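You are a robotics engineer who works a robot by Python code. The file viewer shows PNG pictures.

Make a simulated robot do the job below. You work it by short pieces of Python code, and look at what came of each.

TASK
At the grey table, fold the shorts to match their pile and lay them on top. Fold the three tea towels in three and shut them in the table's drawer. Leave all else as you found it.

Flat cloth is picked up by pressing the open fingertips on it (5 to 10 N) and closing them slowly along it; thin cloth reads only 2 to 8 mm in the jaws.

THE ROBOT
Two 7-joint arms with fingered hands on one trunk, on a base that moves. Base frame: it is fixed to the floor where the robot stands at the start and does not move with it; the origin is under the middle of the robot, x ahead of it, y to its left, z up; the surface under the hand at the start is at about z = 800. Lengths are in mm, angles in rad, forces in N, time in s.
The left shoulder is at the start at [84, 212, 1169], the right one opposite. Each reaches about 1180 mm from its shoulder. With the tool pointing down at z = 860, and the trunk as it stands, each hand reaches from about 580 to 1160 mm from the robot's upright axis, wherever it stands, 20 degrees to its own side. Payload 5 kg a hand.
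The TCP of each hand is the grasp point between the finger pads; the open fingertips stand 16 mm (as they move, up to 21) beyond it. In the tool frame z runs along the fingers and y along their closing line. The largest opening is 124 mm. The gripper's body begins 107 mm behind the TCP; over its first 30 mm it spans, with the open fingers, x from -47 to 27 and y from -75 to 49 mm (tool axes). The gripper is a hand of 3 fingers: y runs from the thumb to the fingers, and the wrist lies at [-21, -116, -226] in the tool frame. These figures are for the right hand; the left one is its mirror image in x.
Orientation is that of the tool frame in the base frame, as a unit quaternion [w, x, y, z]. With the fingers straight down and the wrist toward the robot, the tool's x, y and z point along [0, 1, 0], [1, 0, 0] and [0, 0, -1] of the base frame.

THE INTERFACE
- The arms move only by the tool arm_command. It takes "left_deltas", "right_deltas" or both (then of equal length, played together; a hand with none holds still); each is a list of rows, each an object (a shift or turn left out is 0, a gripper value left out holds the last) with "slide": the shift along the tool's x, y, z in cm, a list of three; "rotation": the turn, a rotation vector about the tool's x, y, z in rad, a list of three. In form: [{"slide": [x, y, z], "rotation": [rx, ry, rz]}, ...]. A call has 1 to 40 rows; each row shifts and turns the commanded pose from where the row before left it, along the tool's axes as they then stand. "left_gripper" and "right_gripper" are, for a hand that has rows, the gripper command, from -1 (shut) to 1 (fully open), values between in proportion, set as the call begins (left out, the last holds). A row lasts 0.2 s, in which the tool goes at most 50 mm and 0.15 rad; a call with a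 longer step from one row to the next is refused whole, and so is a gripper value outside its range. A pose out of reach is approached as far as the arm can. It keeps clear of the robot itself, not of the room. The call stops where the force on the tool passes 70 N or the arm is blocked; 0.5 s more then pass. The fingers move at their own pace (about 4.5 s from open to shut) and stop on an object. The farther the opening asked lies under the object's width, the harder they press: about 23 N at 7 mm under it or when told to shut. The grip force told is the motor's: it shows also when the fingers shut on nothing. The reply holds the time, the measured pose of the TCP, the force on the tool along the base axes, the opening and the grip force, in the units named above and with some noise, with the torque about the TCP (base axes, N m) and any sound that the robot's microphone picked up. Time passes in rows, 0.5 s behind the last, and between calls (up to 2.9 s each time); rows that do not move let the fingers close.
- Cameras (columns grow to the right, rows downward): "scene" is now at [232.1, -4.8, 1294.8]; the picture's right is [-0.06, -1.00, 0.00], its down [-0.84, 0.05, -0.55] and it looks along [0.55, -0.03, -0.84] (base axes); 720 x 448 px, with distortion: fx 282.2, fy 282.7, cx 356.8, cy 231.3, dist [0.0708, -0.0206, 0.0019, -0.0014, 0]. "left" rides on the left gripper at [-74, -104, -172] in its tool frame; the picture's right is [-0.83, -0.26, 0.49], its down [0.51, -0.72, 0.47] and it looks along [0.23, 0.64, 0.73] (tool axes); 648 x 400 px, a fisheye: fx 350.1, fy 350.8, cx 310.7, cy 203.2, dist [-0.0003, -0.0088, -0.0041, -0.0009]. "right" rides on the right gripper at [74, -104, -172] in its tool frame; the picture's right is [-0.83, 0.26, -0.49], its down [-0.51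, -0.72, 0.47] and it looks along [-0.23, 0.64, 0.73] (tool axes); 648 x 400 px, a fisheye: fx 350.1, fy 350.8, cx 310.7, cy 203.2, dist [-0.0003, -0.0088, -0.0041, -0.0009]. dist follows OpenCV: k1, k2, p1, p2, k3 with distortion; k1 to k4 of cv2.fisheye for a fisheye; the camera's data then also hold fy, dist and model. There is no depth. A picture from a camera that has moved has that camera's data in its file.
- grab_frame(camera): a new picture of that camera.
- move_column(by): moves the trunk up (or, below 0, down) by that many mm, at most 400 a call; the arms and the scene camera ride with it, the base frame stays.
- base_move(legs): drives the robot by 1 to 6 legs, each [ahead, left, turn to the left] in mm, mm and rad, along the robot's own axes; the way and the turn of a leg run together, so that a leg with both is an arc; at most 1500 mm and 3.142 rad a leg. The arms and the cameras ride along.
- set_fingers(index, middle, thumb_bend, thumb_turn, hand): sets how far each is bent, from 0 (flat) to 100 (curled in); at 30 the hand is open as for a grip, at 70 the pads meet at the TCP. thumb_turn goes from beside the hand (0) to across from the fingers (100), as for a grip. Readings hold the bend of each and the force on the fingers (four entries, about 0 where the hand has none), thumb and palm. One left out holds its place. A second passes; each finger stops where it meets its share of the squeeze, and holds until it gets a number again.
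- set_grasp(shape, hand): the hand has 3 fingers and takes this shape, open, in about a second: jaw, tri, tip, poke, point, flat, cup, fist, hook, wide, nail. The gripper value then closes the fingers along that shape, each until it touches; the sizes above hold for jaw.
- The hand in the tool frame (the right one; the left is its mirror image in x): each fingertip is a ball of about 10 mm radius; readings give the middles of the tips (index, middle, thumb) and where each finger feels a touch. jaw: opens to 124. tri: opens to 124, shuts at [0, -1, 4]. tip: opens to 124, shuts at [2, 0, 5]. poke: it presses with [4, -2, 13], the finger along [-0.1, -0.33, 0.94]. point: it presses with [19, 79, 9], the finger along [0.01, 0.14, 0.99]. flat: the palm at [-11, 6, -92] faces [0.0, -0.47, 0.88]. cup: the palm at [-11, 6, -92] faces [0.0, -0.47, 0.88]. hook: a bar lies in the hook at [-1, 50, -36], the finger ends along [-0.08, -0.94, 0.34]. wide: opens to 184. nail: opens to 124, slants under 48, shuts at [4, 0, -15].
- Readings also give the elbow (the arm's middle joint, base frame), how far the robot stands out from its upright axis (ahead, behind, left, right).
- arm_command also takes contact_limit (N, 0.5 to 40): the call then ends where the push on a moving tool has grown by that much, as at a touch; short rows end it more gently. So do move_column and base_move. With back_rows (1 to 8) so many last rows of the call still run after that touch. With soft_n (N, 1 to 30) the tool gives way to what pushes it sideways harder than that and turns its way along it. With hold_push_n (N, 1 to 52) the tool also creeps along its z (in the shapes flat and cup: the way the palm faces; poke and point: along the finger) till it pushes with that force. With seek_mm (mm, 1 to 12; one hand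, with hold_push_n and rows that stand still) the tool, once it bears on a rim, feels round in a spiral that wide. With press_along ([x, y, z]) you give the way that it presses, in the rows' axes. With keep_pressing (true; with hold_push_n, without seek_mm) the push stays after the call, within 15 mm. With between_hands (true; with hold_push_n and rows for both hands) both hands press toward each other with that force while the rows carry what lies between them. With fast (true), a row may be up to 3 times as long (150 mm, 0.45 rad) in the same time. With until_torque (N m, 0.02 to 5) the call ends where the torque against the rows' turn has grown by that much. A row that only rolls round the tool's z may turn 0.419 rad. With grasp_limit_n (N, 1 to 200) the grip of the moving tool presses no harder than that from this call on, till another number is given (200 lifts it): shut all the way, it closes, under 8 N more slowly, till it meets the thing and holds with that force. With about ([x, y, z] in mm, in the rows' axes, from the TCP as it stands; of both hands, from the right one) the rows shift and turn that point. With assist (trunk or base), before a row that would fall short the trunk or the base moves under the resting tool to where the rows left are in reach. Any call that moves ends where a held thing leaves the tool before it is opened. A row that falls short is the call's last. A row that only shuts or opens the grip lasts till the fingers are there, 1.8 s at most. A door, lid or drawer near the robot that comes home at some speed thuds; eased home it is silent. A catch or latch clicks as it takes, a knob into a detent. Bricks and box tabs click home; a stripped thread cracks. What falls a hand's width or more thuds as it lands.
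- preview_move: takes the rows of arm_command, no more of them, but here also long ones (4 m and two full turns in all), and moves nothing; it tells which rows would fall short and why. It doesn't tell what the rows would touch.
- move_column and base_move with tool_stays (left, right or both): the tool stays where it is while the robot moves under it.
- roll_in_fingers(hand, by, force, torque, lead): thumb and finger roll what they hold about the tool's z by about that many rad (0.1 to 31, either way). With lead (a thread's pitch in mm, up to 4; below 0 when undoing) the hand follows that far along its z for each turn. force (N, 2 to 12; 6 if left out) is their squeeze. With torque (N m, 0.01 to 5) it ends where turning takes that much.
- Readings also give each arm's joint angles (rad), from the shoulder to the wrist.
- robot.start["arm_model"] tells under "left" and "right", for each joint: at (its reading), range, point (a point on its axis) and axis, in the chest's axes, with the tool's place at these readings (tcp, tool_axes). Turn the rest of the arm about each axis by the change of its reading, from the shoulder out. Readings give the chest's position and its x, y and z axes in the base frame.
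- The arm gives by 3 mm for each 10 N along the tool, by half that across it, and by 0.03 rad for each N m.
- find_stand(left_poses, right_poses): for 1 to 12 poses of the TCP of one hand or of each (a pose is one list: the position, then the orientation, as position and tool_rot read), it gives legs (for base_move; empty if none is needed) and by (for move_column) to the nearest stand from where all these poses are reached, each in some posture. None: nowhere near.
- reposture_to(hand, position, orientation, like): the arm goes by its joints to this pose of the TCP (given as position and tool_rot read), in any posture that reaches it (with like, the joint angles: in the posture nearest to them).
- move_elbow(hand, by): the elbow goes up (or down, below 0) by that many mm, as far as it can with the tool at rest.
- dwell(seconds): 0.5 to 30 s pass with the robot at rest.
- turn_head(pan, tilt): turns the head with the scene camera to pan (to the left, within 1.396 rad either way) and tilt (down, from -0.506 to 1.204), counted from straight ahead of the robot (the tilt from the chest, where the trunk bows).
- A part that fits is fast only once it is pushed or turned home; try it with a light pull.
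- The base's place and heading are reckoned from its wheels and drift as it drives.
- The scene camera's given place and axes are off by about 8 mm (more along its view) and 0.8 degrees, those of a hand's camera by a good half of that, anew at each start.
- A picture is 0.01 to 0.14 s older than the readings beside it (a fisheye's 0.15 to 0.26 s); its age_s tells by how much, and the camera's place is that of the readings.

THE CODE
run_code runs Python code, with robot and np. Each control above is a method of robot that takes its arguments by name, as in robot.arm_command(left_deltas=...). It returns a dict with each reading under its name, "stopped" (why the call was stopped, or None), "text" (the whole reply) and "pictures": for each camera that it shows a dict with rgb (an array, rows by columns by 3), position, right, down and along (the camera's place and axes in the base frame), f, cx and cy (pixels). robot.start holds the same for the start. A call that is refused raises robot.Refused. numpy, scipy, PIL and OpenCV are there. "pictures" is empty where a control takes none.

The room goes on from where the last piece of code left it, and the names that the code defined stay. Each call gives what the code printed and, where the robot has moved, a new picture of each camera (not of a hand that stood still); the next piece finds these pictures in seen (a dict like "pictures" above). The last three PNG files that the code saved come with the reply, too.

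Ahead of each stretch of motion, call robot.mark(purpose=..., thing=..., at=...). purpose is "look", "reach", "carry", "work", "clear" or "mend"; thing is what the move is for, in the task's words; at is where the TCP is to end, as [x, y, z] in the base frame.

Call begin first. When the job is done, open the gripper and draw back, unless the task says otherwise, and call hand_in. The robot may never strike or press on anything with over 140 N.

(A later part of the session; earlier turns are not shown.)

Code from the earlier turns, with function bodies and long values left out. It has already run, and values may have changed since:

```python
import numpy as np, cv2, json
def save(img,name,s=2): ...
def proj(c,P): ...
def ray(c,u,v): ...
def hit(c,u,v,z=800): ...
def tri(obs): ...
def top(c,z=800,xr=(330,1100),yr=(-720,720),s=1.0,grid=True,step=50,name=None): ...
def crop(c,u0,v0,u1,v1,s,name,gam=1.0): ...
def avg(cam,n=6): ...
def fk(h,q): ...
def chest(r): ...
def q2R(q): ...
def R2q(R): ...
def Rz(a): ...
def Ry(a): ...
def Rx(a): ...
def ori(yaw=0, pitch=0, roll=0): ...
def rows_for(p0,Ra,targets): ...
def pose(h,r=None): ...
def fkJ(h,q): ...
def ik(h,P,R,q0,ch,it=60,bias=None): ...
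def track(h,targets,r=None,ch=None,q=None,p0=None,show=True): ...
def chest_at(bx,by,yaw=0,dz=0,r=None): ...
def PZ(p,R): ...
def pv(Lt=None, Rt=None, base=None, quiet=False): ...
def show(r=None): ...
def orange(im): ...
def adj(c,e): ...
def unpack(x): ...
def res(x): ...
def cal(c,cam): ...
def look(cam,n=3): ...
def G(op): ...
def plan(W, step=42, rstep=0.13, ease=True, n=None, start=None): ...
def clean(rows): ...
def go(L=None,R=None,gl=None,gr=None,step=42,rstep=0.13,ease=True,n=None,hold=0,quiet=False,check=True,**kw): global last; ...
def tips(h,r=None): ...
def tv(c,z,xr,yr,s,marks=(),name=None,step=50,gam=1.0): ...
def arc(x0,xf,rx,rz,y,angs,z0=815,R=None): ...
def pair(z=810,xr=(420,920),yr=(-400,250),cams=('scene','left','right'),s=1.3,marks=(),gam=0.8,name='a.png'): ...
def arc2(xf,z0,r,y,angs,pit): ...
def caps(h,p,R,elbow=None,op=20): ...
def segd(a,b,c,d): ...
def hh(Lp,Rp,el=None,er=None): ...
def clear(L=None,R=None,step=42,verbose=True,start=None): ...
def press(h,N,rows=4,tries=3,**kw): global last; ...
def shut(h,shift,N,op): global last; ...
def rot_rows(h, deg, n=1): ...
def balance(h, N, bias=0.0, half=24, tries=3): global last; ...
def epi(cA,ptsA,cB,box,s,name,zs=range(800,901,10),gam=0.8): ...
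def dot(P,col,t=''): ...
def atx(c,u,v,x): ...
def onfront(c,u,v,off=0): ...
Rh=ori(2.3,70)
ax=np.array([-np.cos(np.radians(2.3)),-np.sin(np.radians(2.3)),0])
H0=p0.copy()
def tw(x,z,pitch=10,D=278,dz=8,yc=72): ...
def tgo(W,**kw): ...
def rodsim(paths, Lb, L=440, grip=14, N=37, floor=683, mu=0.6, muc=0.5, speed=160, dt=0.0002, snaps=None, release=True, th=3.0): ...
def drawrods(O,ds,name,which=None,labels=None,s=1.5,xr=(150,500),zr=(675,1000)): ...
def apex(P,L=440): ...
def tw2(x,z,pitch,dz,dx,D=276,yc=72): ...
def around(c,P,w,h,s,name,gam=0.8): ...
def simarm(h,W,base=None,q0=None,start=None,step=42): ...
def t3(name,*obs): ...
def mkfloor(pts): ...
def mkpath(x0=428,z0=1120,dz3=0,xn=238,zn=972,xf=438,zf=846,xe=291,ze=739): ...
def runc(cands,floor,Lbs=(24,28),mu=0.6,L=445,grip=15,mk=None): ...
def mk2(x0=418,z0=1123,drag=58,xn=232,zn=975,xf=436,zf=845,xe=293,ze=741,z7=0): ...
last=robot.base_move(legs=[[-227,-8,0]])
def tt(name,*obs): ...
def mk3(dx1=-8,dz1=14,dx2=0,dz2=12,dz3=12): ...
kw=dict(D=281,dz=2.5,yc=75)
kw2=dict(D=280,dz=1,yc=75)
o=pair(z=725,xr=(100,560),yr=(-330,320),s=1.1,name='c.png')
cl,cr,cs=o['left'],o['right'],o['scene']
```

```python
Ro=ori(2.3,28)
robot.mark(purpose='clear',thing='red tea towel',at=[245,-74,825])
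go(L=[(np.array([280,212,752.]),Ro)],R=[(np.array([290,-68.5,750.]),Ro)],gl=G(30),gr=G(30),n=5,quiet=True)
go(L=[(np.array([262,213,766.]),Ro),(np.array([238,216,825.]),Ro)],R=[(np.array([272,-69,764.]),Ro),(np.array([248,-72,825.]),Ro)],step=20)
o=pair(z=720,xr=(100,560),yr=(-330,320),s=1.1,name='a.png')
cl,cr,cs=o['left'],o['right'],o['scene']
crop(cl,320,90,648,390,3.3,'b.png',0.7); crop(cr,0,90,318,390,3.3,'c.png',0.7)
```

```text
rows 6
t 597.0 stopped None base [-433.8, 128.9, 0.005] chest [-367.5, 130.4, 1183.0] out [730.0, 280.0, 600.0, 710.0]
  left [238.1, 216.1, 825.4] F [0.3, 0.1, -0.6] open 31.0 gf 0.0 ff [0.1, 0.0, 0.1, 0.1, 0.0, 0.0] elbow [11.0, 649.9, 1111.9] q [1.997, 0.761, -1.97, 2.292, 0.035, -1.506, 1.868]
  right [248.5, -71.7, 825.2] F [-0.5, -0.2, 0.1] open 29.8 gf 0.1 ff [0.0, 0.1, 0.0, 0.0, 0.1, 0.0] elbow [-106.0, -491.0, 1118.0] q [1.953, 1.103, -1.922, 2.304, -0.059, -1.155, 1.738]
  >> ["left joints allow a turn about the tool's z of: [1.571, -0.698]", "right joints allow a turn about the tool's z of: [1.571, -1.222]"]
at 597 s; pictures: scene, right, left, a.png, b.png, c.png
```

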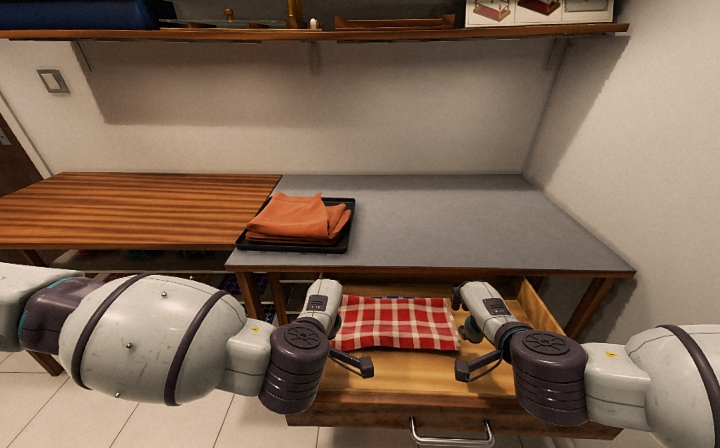

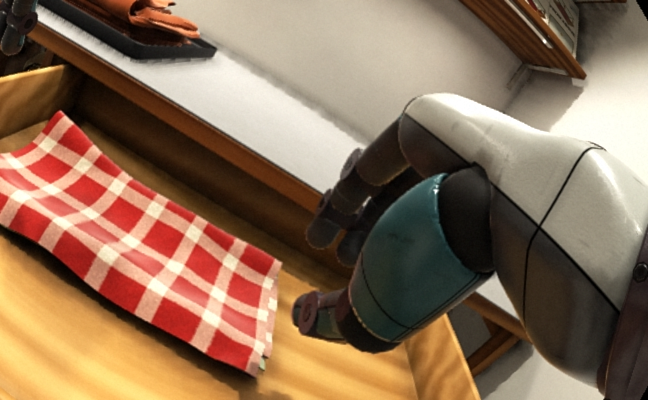

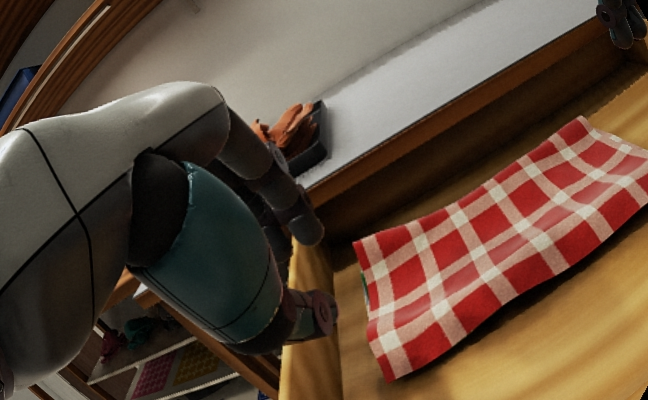

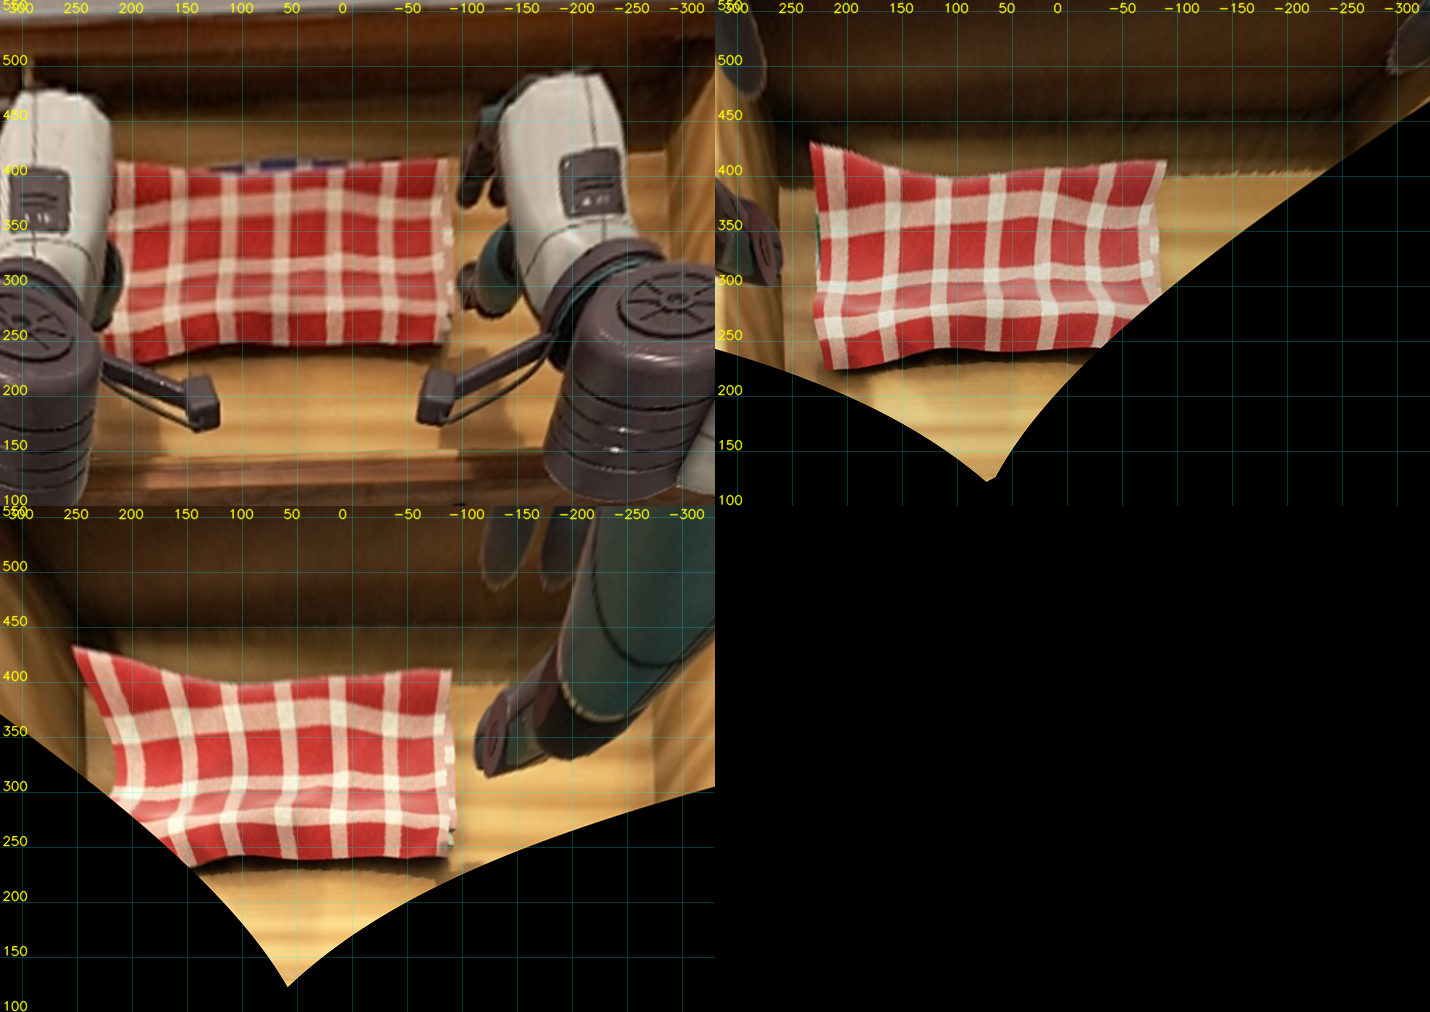

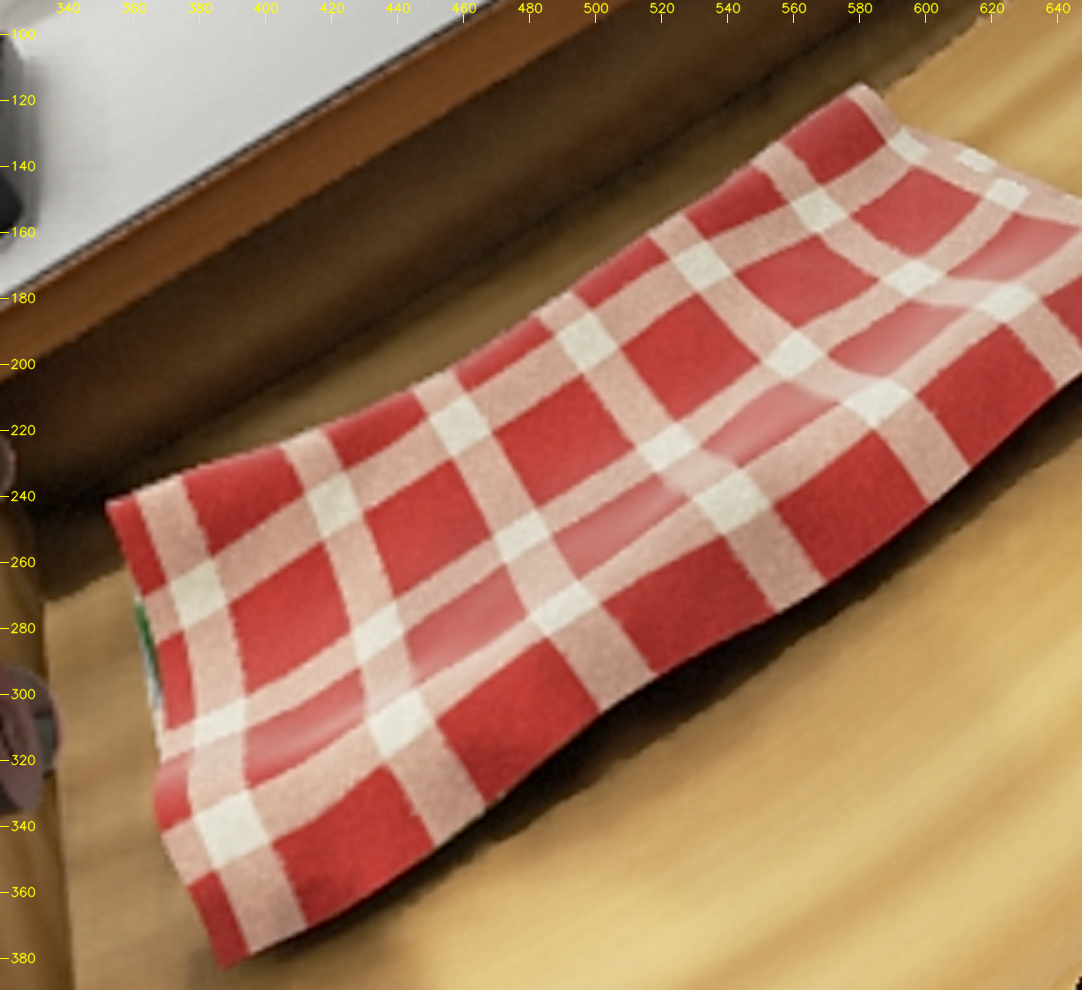

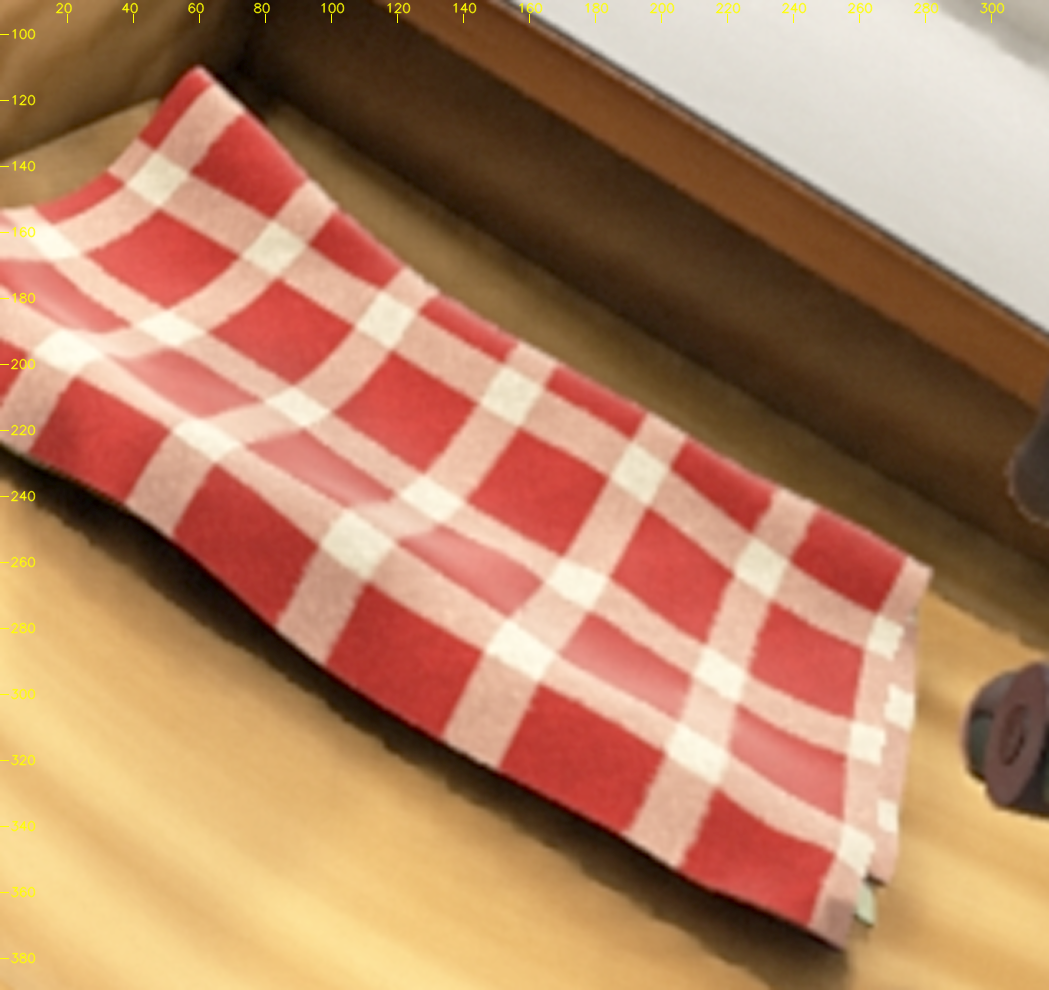

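```python
for nm,obs in {
'loop left end':((cl,(352,243)),(cr,(60,110))),'loop c0':((cl,(367,236)),(cr,(68,119))),'loop c1':((cl,(412,221)),(cr,(97,149))),'loop c2':((cl,(451,204)),(cr,(127,174))),'loop c4':((cl,(522,157)),(cr,(201,218))),'loop right':((cl,(580,116)),(cr,(281,263))),
'r3c0':((cl,(379,270)),(cr,(46,144))),'r3c3':((cl,(496,193)),(cr,(154,209))),'r2c0':((cl,(386,311)),(cr,(14,162))),'r2c3':((cl,(523,225)),(cr,(130,241))),'r1c1':((cl,(441,309)),(cr,(20,196))),'r1c3':((cl,(541,241)),(cr,(108,254))),'r1c5':((cl,(625,181)),(cr,(210,317))),
'edge c2':((cl,(509,299)),(cr,(45,247))),'edge c3':((cl,(562,270)),(cr,(91,286))),'edge c4':((cl,(607,237)),(cr,(142,318)))}.items(): t3(nm,*obs)
print('corner L',hit(cl,387,383,712).round(),'corner R',hit(cr,254,378,712).round())
crop(cs,380,390,530,448,8,'a.png',0.8)
print(H0,ax,Rh.round(2))
for P in ([66,-23,722],[66,40,722],[66,-85,722]): print(proj(cs,np.array(P,float)))
```

```text
loop left end [390. 224. 744.] [0.6, 0.6]
loop c0 [386. 205. 743.] [0.4, 0.4]
loop c1 [392. 157. 730.] [0.3, 0.3]
loop c2 [394. 112. 723.] [0.1, 0.1]
loop c4 [398.  15. 725.] [0.5, 0.5]
loop right [416. -91. 716.] [0.9, 0.9]
r3c0 [362. 210. 715.] [0.2, 0.2]
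r3c3 [381.  63. 713.] [0.8, 0.8]
r2c0 [315. 215. 705.] [1.2, 1.2]
r2c3 [330.  62. 701.] [0.4, 0.4]
r1c1 [276. 165. 714.] [0.2, 0.2]
r1c3 [284.  64. 716.] [0.6, 0.6]
r1c5 [281. -37. 718.] [0.8, 0.8]
edge c2 [256. 112. 707.] [0.6, 0.6]
edge c3 [257.  62. 701.] [0.9, 0.9]
edge c4 [256.  12. 703.] [0.8, 0.8]
corner L [229. 223. 712.] corner R [246. -88. 712.]
[432.1 -10.4 714.4] [-1.   -0.04  0.  ] [[-0.04  0.34  0.94]
 [ 1.    0.01  0.04]
 [ 0.    0.94 -0.34]]
[450.94 438.25]
[416.24 435.41]
[485.84 441.3 ]
at 597 s; pictures: a.png
```

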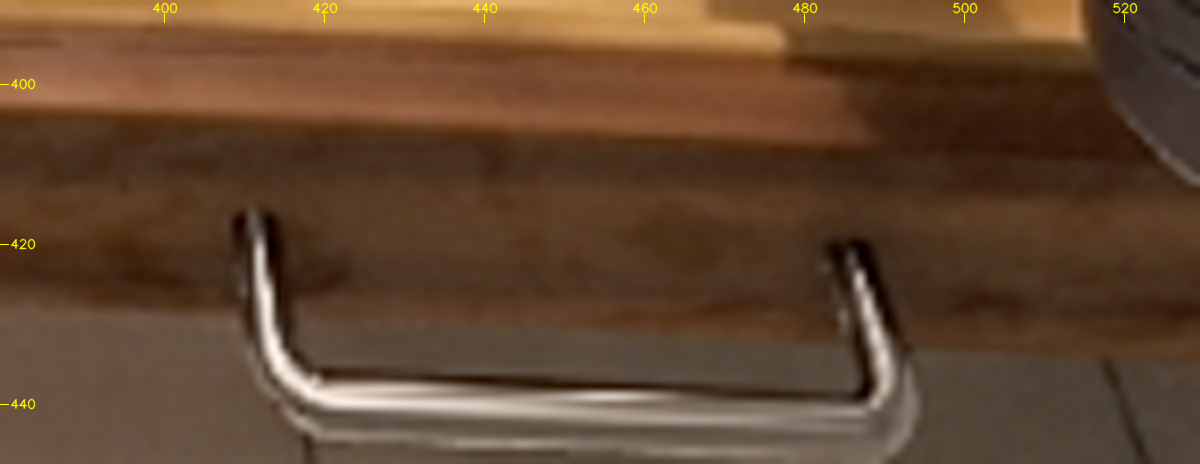

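```python
print(hit(cs,453,441.5,722).round(),hit(cs,453+2,441.5+4,722).round())
Rh2=ori(2.3,70)
Lw=[(np.array([155,130,852.]),ori(2.3,42)),(np.array([45,25,818.]),ori(2.3,58)),(np.array([8,-24,742.]),Rh2)]
Rw=[(np.array([290,-95,900.]),ori(2.3,30)),(np.array([335,-115,960.]),ori(2.3,32)),(np.array([350,-120,985.]),ori(2.3,33))]
m=clear(Lw,Rw)
simarm('left',Lw+[(np.array([72,-23,716.]),Rh2),(np.array([432,-10,715.]),Rh2)]); simarm('right',Rw)
pv(Lw+[(np.array([72,-23,716.]),Rh2),(np.array([432,-10,715.]),Rh2)],Rw+Rw[-1:]*2)
clear([(np.array([432,-10,715.]),Rh2)],None,start={'left':(np.array([72,-23,716.]),Rh2),'right':Rw[-1]})
```

```text
[ 61. -26. 722.] [ 55. -28. 722.]
hand-hand min (69, 'cam/cam') at row 1 of 11 end (279, 'prox/wrist')
left [155. 130. 852.] q [ 1.89  0.49 -2.03  2.39 -0.26 -1.98  1.9 ] err 0.0 elbow [  69.  542. 1056.] ymin 542
left [ 45.  25. 818.] q [ 1.25  0.3  -1.83  2.22 -1.13 -1.98  1.38] err 0.2 elbow [-61. 453. 807.] ymin 453
left [  8. -24. 742.] q [ 1.13  0.19 -1.93  1.9  -1.4  -1.98  1.5 ] err 0.0 elbow [-102.  403.  767.] ymin 403
left [ 72. -23. 716.] q [ 1.17  0.21 -1.88  1.81 -1.31 -1.9   1.63] err 0.0 elbow [-85. 411. 779.] ymin 408
left [432. -10. 715.] q [ 1.43  0.13 -1.66  1.21 -1.01 -1.41  2.03] err 0.3 elbow [ 15. 370. 865.] ymin 370
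right [290. -95. 900.] q [ 2.08  1.15 -1.87  2.28  0.09 -1.07  1.64] err 0.2 elbow [-122. -503. 1152.] ymin -503
right [ 335. -115.  960.] q [ 2.18  1.16 -1.83  2.21  0.21 -0.99  1.55] err 0.0 elbow [-125. -505. 1175.] ymin -505
right [ 350. -120.  985.] q [ 2.21  1.16 -1.82  2.18  0.25 -0.97  1.52] err 0.0 elbow [-124. -505. 1183.] ymin -505
None every row is in reach
hand-hand min (178, 'palm/thumbtip') at row 10 of 11 end (178, 'palm/thumbtip')
at 597 s; pictures: scene
```

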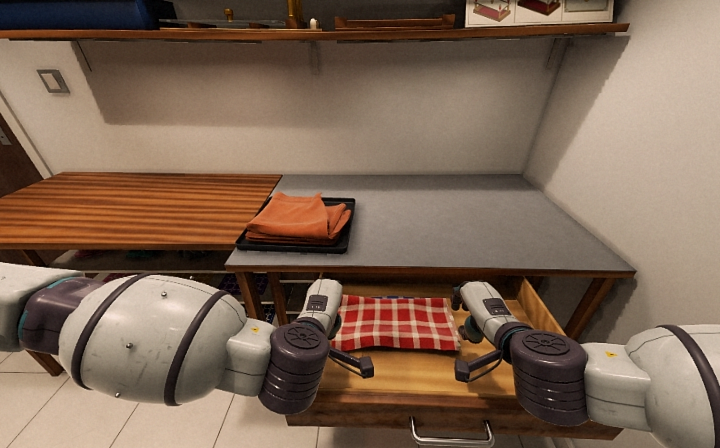

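```python
crop(cl,300,0,648,260,3.5,'a.png',0.6)
for uv in ((340,200),(400,163),(500,108)):
    print(uv,atx(cl,*uv,455).round())
Rp=ori(-15,70)
Lw=[(np.array([150,175,852.]),ori(-5,42)),(np.array([55,120,815.]),ori(-12,58)),(np.array([30,88,722.]),Rp)]
simarm('left',Lw+[(np.array([68,87,712.]),Rp),(np.array([430,101,712.]),Rp)])
Rw=[(np.array([295,-72,890.]),ori(2.3,30)),(np.array([345,-75,940.]),ori(2.3,32)),(np.array([365,-78,960.]),ori(2.3,33))]
simarm('right',Rw); clear(Lw,Rw)
pv(Lw+[(np.array([68,87,712.]),Rp),(np.array([430,101,712.]),Rp)],Rw+Rw[-1:]*2)
clear([(np.array([430,101,712.]),Rp)],None,start={'left':(np.array([68,87,712.]),Rp),'right':Rw[-1]})
```

```text
(340, 200) [455. 222. 765.]
(400, 163) [455. 138. 767.]
(500, 108) [455.  -3. 763.]
left [150. 175. 852.] q [ 1.92  0.69 -2.1   2.47 -0.38 -1.75  1.88] err 0.0 elbow [  23.  625. 1076.] ymin 625
left [ 55. 120. 815.] q [ 1.72  0.5  -2.31  2.4  -0.95 -1.98  1.82] err 0.2 elbow [ 35. 550. 978.] ymin 550
left [ 30.  88. 722.] q [ 1.5   0.41 -2.35  2.07 -1.27 -1.98  1.89] err 0.0 elbow [ -2. 512. 891.] ymin 512
left [ 68.  87. 712.] q [ 1.53  0.42 -2.32  2.02 -1.21 -1.92  1.96] err 0.0 elbow [  5. 515. 902.] ymin 515
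left [430. 101. 712.] q [ 1.74  0.36 -2.15  1.4  -0.93 -1.39  2.44] err 0.0 elbow [ 66. 484. 984.] ymin 484
right [295. -72. 890.] q [ 2.06  1.09 -1.87  2.27  0.07 -1.11  1.66] err 0.0 elbow [ -98. -489. 1146.] ymin -491
right [345. -75. 940.] q [ 2.13  1.07 -1.83  2.18  0.16 -1.06  1.61] err 0.0 elbow [ -85. -481. 1166.] ymin -486
right [365. -78. 960.] q [ 2.16  1.06 -1.82  2.15  0.19 -1.03  1.59] err 0.0 elbow [ -81. -479. 1173.] ymin -479
hand-hand min (77, 'cam/cam') at row 1 of 10 end (291, 'prox/cam')
None every row is in reach
hand-hand min (223, 'prox/thumbtip') at row 9 of 11 end (225, 'palm/thumbtip')
at 597 s; pictures: scene, a.png
```

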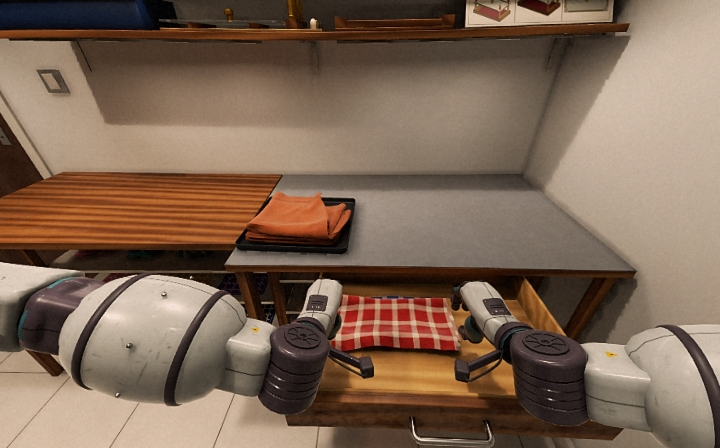

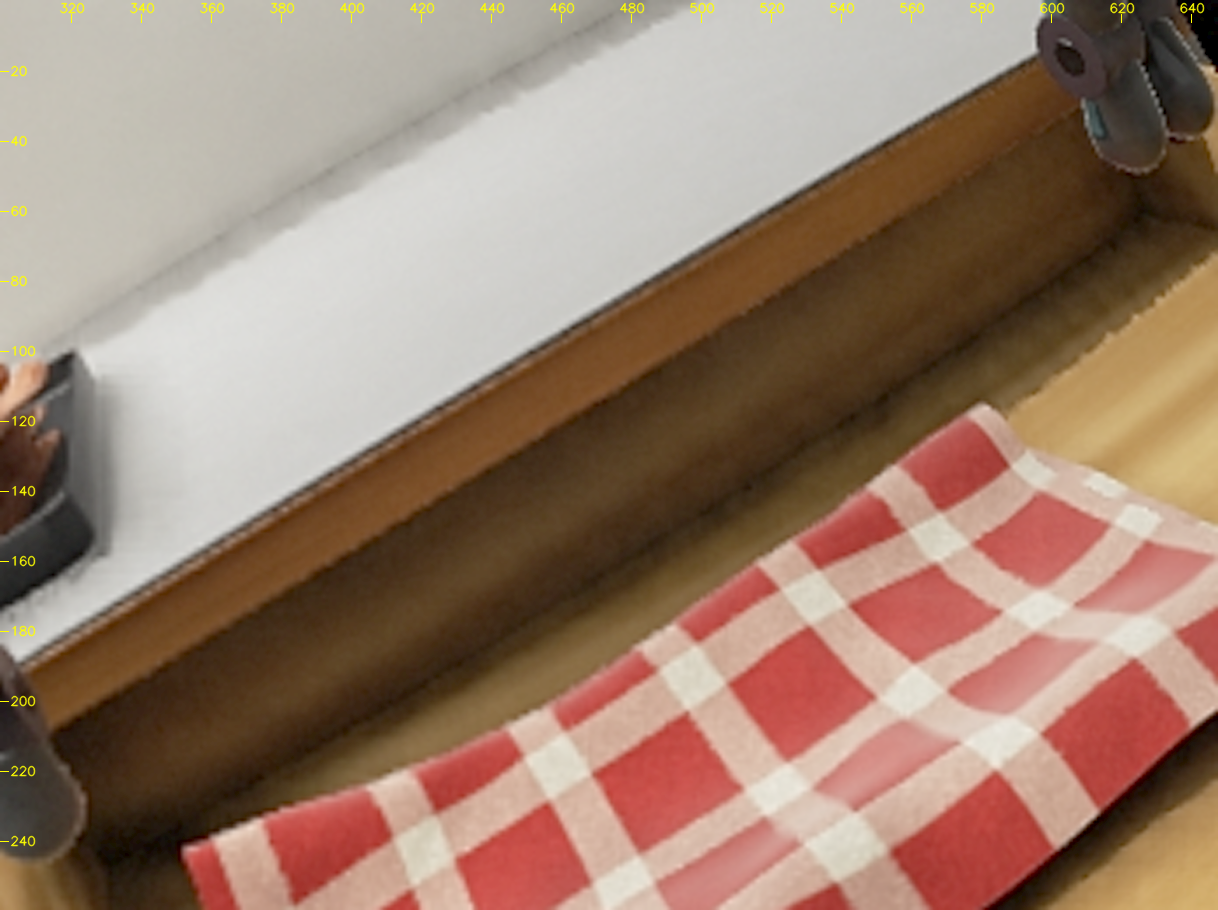

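```python
import inspect
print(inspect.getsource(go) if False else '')
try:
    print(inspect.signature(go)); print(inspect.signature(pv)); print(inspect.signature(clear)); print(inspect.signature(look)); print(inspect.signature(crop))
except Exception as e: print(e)
print(pose('left')); print(pose('right'))
print(Lw); print(Rw)
r=robot.grab_frame(camera='scene')
from PIL import Image
Image.fromarray(r['pictures']['scene']['rgb']).resize((1440,896)).save('s.png')
print(r['text'])
```

```text
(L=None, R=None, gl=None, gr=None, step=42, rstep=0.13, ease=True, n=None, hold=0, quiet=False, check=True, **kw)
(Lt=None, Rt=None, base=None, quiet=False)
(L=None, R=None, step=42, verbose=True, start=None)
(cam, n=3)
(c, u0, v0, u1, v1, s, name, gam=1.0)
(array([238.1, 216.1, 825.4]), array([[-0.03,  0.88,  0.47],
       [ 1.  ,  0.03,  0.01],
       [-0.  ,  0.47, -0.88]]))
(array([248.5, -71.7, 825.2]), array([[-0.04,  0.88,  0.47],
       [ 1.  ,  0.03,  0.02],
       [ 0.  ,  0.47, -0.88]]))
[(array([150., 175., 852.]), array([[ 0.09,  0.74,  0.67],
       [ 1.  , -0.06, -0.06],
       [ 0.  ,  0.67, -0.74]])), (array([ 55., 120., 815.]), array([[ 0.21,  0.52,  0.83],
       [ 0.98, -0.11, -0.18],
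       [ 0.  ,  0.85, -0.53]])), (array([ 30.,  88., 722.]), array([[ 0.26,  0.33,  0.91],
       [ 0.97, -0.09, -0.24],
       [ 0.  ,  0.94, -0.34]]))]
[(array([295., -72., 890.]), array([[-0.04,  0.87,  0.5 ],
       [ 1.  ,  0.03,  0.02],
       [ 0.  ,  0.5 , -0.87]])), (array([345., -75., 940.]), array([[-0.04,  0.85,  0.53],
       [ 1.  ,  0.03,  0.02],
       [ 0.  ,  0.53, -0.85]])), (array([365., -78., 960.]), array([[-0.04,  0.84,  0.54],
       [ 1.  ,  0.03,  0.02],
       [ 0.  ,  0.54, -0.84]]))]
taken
at 597 s; pictures: s.png
```

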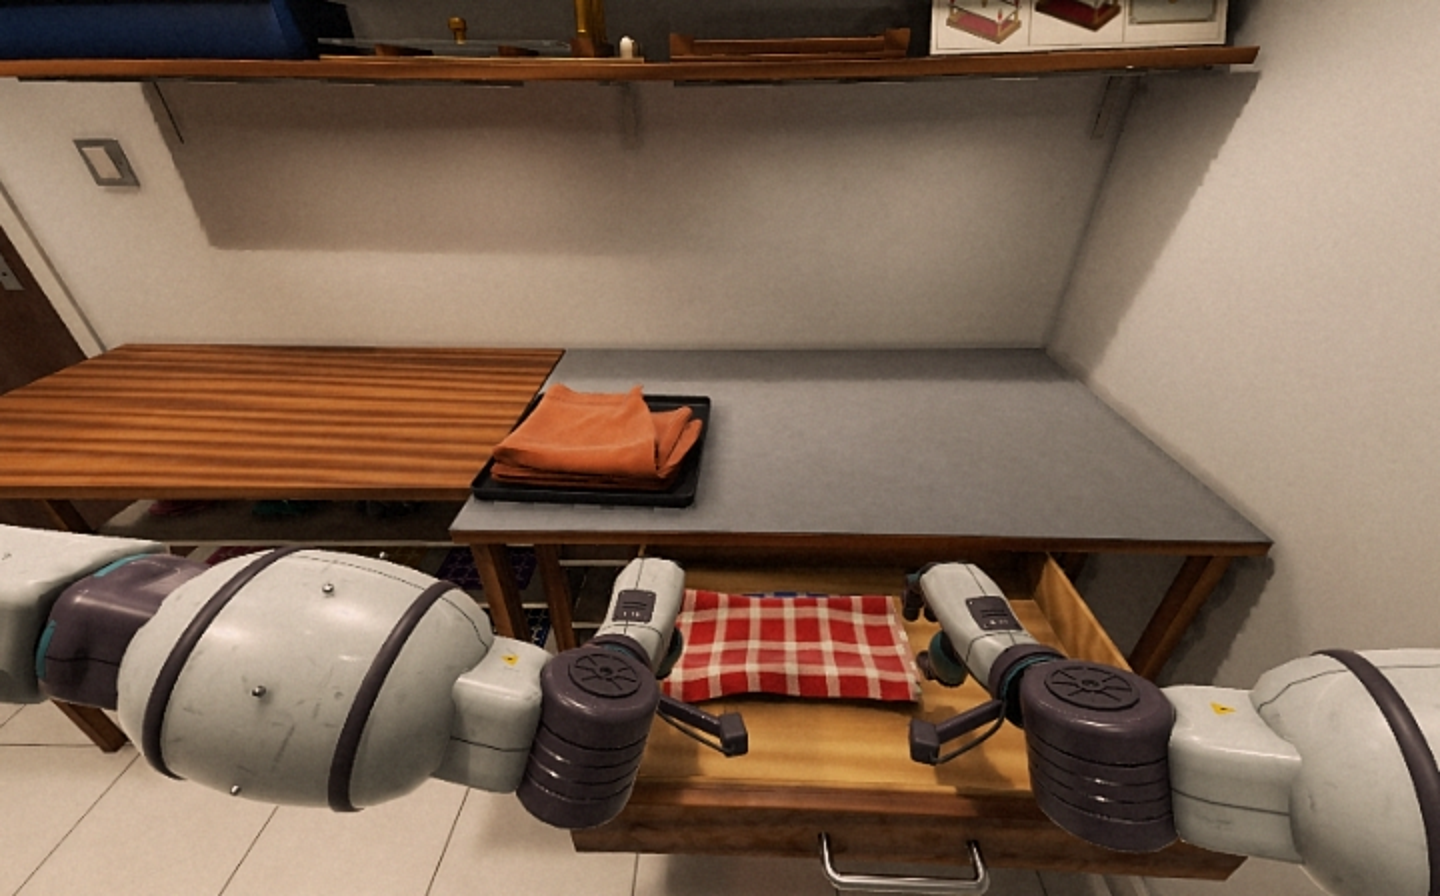

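```python
robot.mark(purpose='reach',thing='drawer',at=[30,88,722])
go(L=Lw,R=Rw)
print(last['text'])
```

```text
rows 10
t 599.5 stopped None base [-433.8, 128.9, 0.005] chest [-367.5, 130.4, 1183.0] out [840.0, 280.0, 540.0, 700.0]
  left [30.1, 87.5, 722.3] F [0.8, 0.6, -0.8] open 31.0 gf 0.0 ff [0.1, 0.0, 0.0, 0.1, 0.0, 0.0] elbow [-110.1, 580.9, 834.0] q [1.211, 0.586, -1.995, 2.075, -1.454, -1.648, 1.808]
  right [365.2, -77.9, 959.2] F [-0.4, -0.1, 0.1] open 29.8 gf 0.0 ff [0.1, 0.0, 0.1, 0.1, 0.0, 0.0] elbow [-81.9, -479.0, 1172.1] q [2.154, 1.058, -1.813, 2.145, 0.19, -1.026, 1.588]
  >> ["left joints allow a turn about the tool's z of: [4.363, -2.269]", "right joints allow a turn about the tool's z of: [1.745, -1.047]"]
time: 599.5
left_position: [30.1, 87.5, 722.3]
left_tool_rot: [0.453, 0.651, 0.499, 0.35]
left_contact_force: [0.8, 0.6, -0.8]
left_torque: [-0.04, -0.14, -0.15]
left_opening: 31.0
left_gripper_force: 0.0
left_shape: jaw
left_bend: [60.0, 60.0, 60.0, 100.0]
left_finger forces: [0.1, 0.0, 0.0, 0.1, 0.0, 0.0]
left_fingertips: [[-8.4, 24.7, 4.8], [15.3, 24.7, 4.4], [-0.3, -25.5, 1.4]]
left_joint angles: [1.211, 0.586, -1.995, 2.075, -1.454, -1.648, 1.808]
left_elbow: [-110.1, 580.9, 834.0]
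right_position: [365.2, -77.9, 959.2]
right_tool_rot: [0.195, 0.663, 0.692, 0.206]
right_contact_force: [-0.4, -0.1, 0.1]
right_torque: [0.01, -0.01, -0.03]
right_opening: 29.8
right_gripper_force: 0.0
right_shape: jaw
right_bend: [60.0, 61.0, 61.0, 100.0]
right_finger forces: [0.1, 0.0, 0.1, 0.1, 0.0, 0.0]
right_fingertips: [[9.0, 24.3, 5.0], [-14.1, 23.9, 5.1], [-0.2, -26.8, 3.9]]
right_joint angles: [2.154, 1.058, -1.813, 2.145, 0.19, -1.026, 1.588]
right_elbow: [-81.9, -479.0, 1172.1]
left joints allow a turn about the tool's z of: [4.363, -2.269]
right joints allow a turn about the tool's z of: [1.745, -1.047]
trunk travel left (down, up): [-367.0, 197.0]
robot x, y, heading: [-433.8, 128.9, 0.005]
stands out: [840.0, 280.0, 540.0, 700.0]
chest position: [-367.5, 130.4, 1183.0]
chest axes: [[0.8509, 0.0049, -0.5254], [-0.0057, 1.0, 0.0], [0.5253, 0.003, 0.8509]]
head pan, tilt: [0.052, 0.579]
at 600 s; pictures: scene, right, left
```

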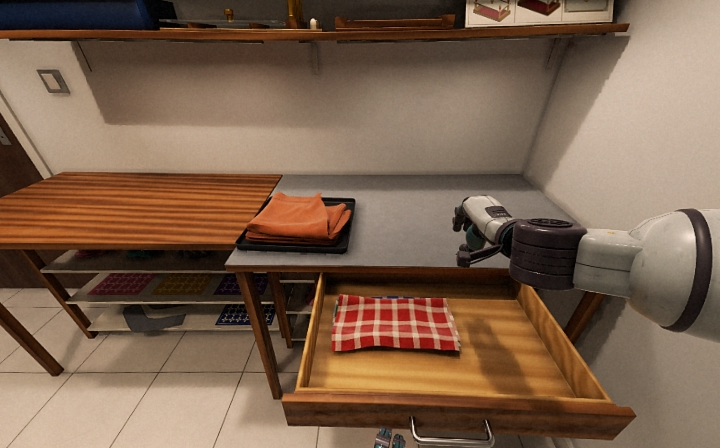

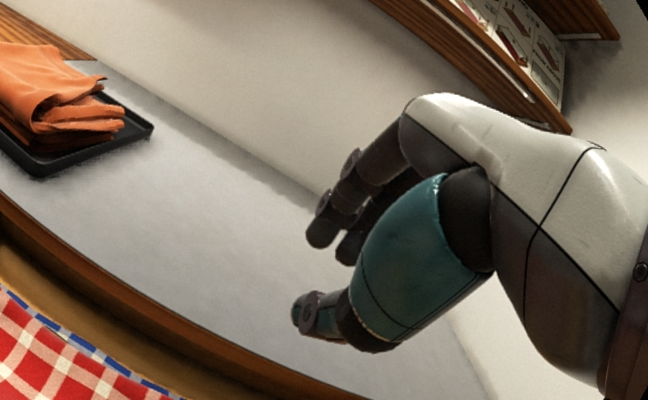

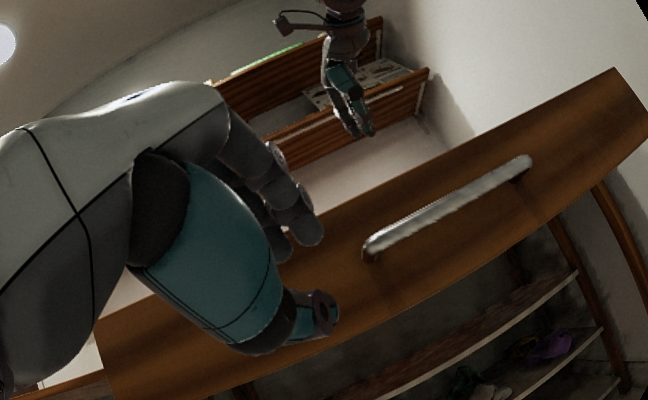

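```python
p,Rm=pose('left')
xs=[42,54,64,74,86,102,122,146,171,196,221,246,271,296,321,345,366,382,392,397]
pts=[np.array([x,87.5+0.038*(x-30),722-10*min(1,(x-30)/34)]) for x in xs]
rows=[];cur=p.copy()
for q in pts:
    d=Rm.T@(q-cur); rows.append({'slide':list(d/10),'rotation':[0,0,0]}); cur=q
pr=robot.preview_move(left_deltas=rows); print(pr['text'][:400])
robot.mark(purpose='work',thing='drawer',at=[425,102,712])
last=robot.arm_command(left_deltas=rows)
show()
print(last['text'])
```

```text
every row is in reach
left fingertips at the last pose, as now bent (base frame): [[409.0, 91.0, 732.0], [414.0, 113.0, 733.0], [392.0, 104.0, 685.0]]
t 603.9 stopped None base [-433.7, 128.9, 0.005] chest [-367.6, 130.3, 1183.3] out [860.0, 280.0, 490.0, 700.0]
  left [397.4, 102.8, 712.0] F [-1.6, 0.5, -1.5] open 31.0 gf 0.2 ff [0.0, 2.2, 0.1, 0.1, 0.0, 0.1] elbow [2.0, 532.2, 911.1] q [1.506, 0.476, -1.796, 1.485, -1.161, -1.225, 2.271]
  right [364.8, -77.8, 959.2] F [-0.5, 0.0, 0.3] open 29.8 gf 0.0 ff [0.1, 0.0, 0.0, 0.0, 0.1, 0.1] elbow [-81.0, -479.0, 1171.9] q [2.154, 1.058, -1.813, 2.145, 0.188, -1.026, 1.588]
  >> ["left joints allow a turn about the tool's z of: [2.269, -3.316]"]
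time: 603.9
left_position: [397.4, 102.8, 712.0]
left_tool_rot: [0.453, 0.65, 0.498, 0.351]
left_contact_force: [-1.6, 0.5, -1.5]
left_torque: [-0.04, -0.17, -0.14]
left_opening: 31.0
left_gripper_force: 0.2
left_shape: jaw
left_bend: [60.0, 59.0, 60.0, 100.0]
left_finger forces: [0.0, 2.2, 0.1, 0.1, 0.0, 0.1]
left_fingertips: [[-8.4, 24.7, 4.8], [16.3, 26.4, 5.3], [-0.3, -25.5, 1.4]]
left_touch: [-, [22.0, 23.1, 16.2], -]
left_joint angles: [1.506, 0.476, -1.796, 1.485, -1.161, -1.225, 2.271]
left_elbow: [2.0, 532.2, 911.1]
right_position: [364.8, -77.8, 959.2]
right_tool_rot: [0.196, 0.664, 0.692, 0.206]
right_contact_force: [-0.5, 0.0, 0.3]
right_torque: [-0.01, 0.02, -0.04]
right_opening: 29.8
right_gripper_force: 0.0
right_shape: jaw
right_bend: [60.0, 61.0, 61.0, 100.0]
right_finger forces: [0.1, 0.0, 0.0, 0.0, 0.1, 0.1]
right_fingertips: [[9.0, 24.3, 5.0], [-14.1, 23.9, 5.1], [-0.2, -26.8, 3.9]]
right_joint angles: [2.154, 1.058, -1.813, 2.145, 0.188, -1.026, 1.588]
right_elbow: [-81.0, -479.0, 1171.9]
left joints allow a turn about the tool's z of: [2.269, -3.316]
trunk travel left (down, up): [-367.0, 197.0]
robot x, y, heading: [-433.7, 128.9, 0.005]
stands out: [860.0, 280.0, 490.0, 700.0]
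chest position: [-367.6, 130.3, 1183.3]
chest axes: [[0.8511, 0.005, -0.525], [-0.0058, 1.0, 0.0], [0.525, 0.003, 0.8511]]
head pan, tilt: [0.052, 0.579]
at 604 s; pictures: scene, left
```

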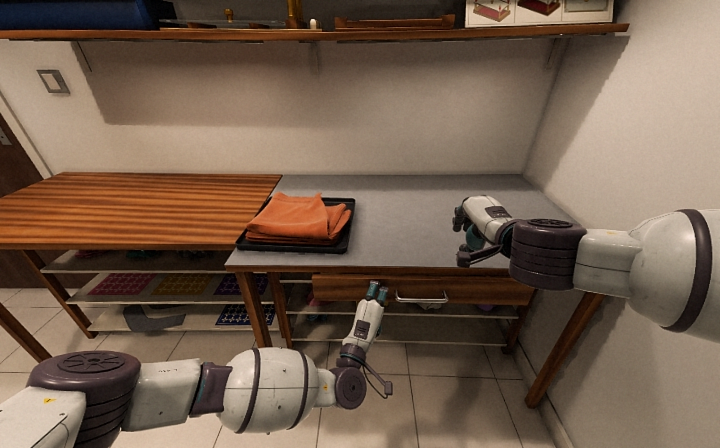

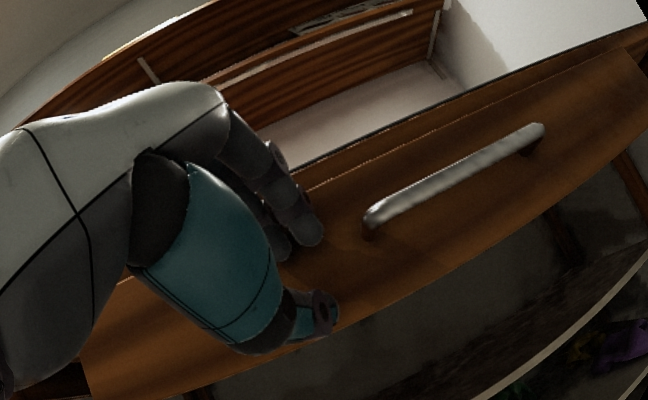

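```python
p,Rm=pose('left')
d=Rm.T@(np.array([0.999,0.04,0])*4.5)
rows=[{'slide':list(d/10),'rotation':[0,0,0]} for _ in range(11)]
robot.mark(purpose='work',thing='drawer',at=[432,104,712])
last=robot.arm_command(left_deltas=rows,contact_limit=5)
show()
print(last['text'])
```

```text
t 605.8 stopped stopped in row 7 (left hand): the force on the tool changed by as much as was asked; the commanded pose now lies on the row's line, as far along as the tool got base [-433.6, 128.9, 0.005] chest [-367.7, 130.5, 1183.3] out [890.0, 280.0, 480.0, 700.0]
  left [419.4, 102.4, 712.9] F [-2.3, 1.1, -0.9] open 30.0 gf 0.0 ff [0.0, 2.8, 0.0, 0.0, 0.0, 0.0] elbow [7.0, 522.9, 910.0] q [1.508, 0.456, -1.775, 1.429, -1.166, -1.19, 2.295]
  right [364.8, -77.6, 959.3] F [-0.6, 0.0, 0.2] open 29.8 gf 0.0 ff [0.0, 0.0, 0.0, 0.0, 0.1, 0.0] elbow [-81.0, -479.0, 1171.9] q [2.154, 1.058, -1.813, 2.145, 0.188, -1.026, 1.588]
  >> ["left joints allow a turn about the tool's z of: [2.269, -3.316]", 'heard: thud', "stopped in row 7 (left hand): the force on the tool changed by as much as was asked; the commanded pose now lies on the row's line, as far along as the tool got"]
time: 605.8
left_position: [419.4, 102.4, 712.9]
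left_tool_rot: [0.454, 0.65, 0.498, 0.352]
left_contact_force: [-2.3, 1.1, -0.9]
left_torque: [-0.05, -0.21, -0.11]
left_opening: 30.0
left_gripper_force: 0.0
left_shape: jaw
left_bend: [60.0, 61.0, 60.0, 100.0]
left_finger forces: [0.0, 2.8, 0.0, 0.0, 0.0, 0.0]
left_fingertips: [[-8.4, 24.7, 4.8], [15.3, 23.6, 4.9], [-0.3, -25.5, 1.4]]
left_touch: [-, [19.8, 21.1, 15.6], -]
left_joint angles: [1.508, 0.456, -1.775, 1.429, -1.166, -1.19, 2.295]
left_elbow: [7.0, 522.9, 910.0]
right_position: [364.8, -77.6, 959.3]
right_tool_rot: [0.195, 0.663, 0.693, 0.206]
right_contact_force: [-0.6, 0.0, 0.2]
right_torque: [-0.01, 0.0, -0.03]
right_opening: 29.8
right_gripper_force: 0.0
right_shape: jaw
right_bend: [60.0, 61.0, 61.0, 100.0]
right_finger forces: [0.0, 0.0, 0.0, 0.0, 0.1, 0.0]
right_fingertips: [[9.0, 24.3, 5.0], [-14.1, 23.9, 5.1], [-0.2, -26.8, 3.9]]
right_joint angles: [2.154, 1.058, -1.813, 2.145, 0.188, -1.026, 1.588]
right_elbow: [-81.0, -479.0, 1171.9]
left joints allow a turn about the tool's z of: [2.269, -3.316]
trunk travel left (down, up): [-367.0, 197.0]
robot x, y, heading: [-433.6, 128.9, 0.005]
stands out: [890.0, 280.0, 480.0, 700.0]
chest position: [-367.7, 130.5, 1183.3]
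chest axes: [[0.8512, 0.0049, -0.5248], [-0.0058, 1.0, -0.0001], [0.5248, 0.0031, 0.8512]]
head pan, tilt: [0.052, 0.579]
heard: thud
stopped in row 7 (left hand): the force on the tool changed by as much as was asked; the commanded pose now lies on the row's line, as far along as the tool got
at 606 s; pictures: scene, left
```

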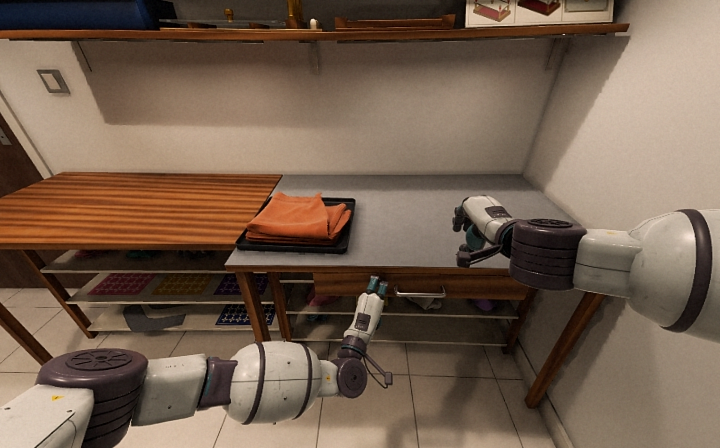

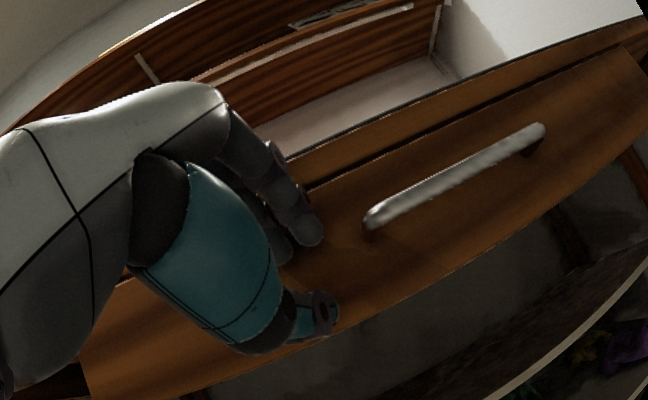

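```python
cs=look('scene',4); cl=look('left',4)
crop(cs,290,240,560,320,5,'a.png',0.7)
crop(cl,280,0,648,280,3,'b.png',0.7)
crop(cs,220,170,380,270,7,'c.png',0.9)
print(proj(cs,np.array([424.5,-10,722])), proj(cl,np.array([424.5,-10,722])))
```

```text
[418.44 293.95] [462.3  182.87]
at 606 s; pictures: a.png, b.png, c.png
```

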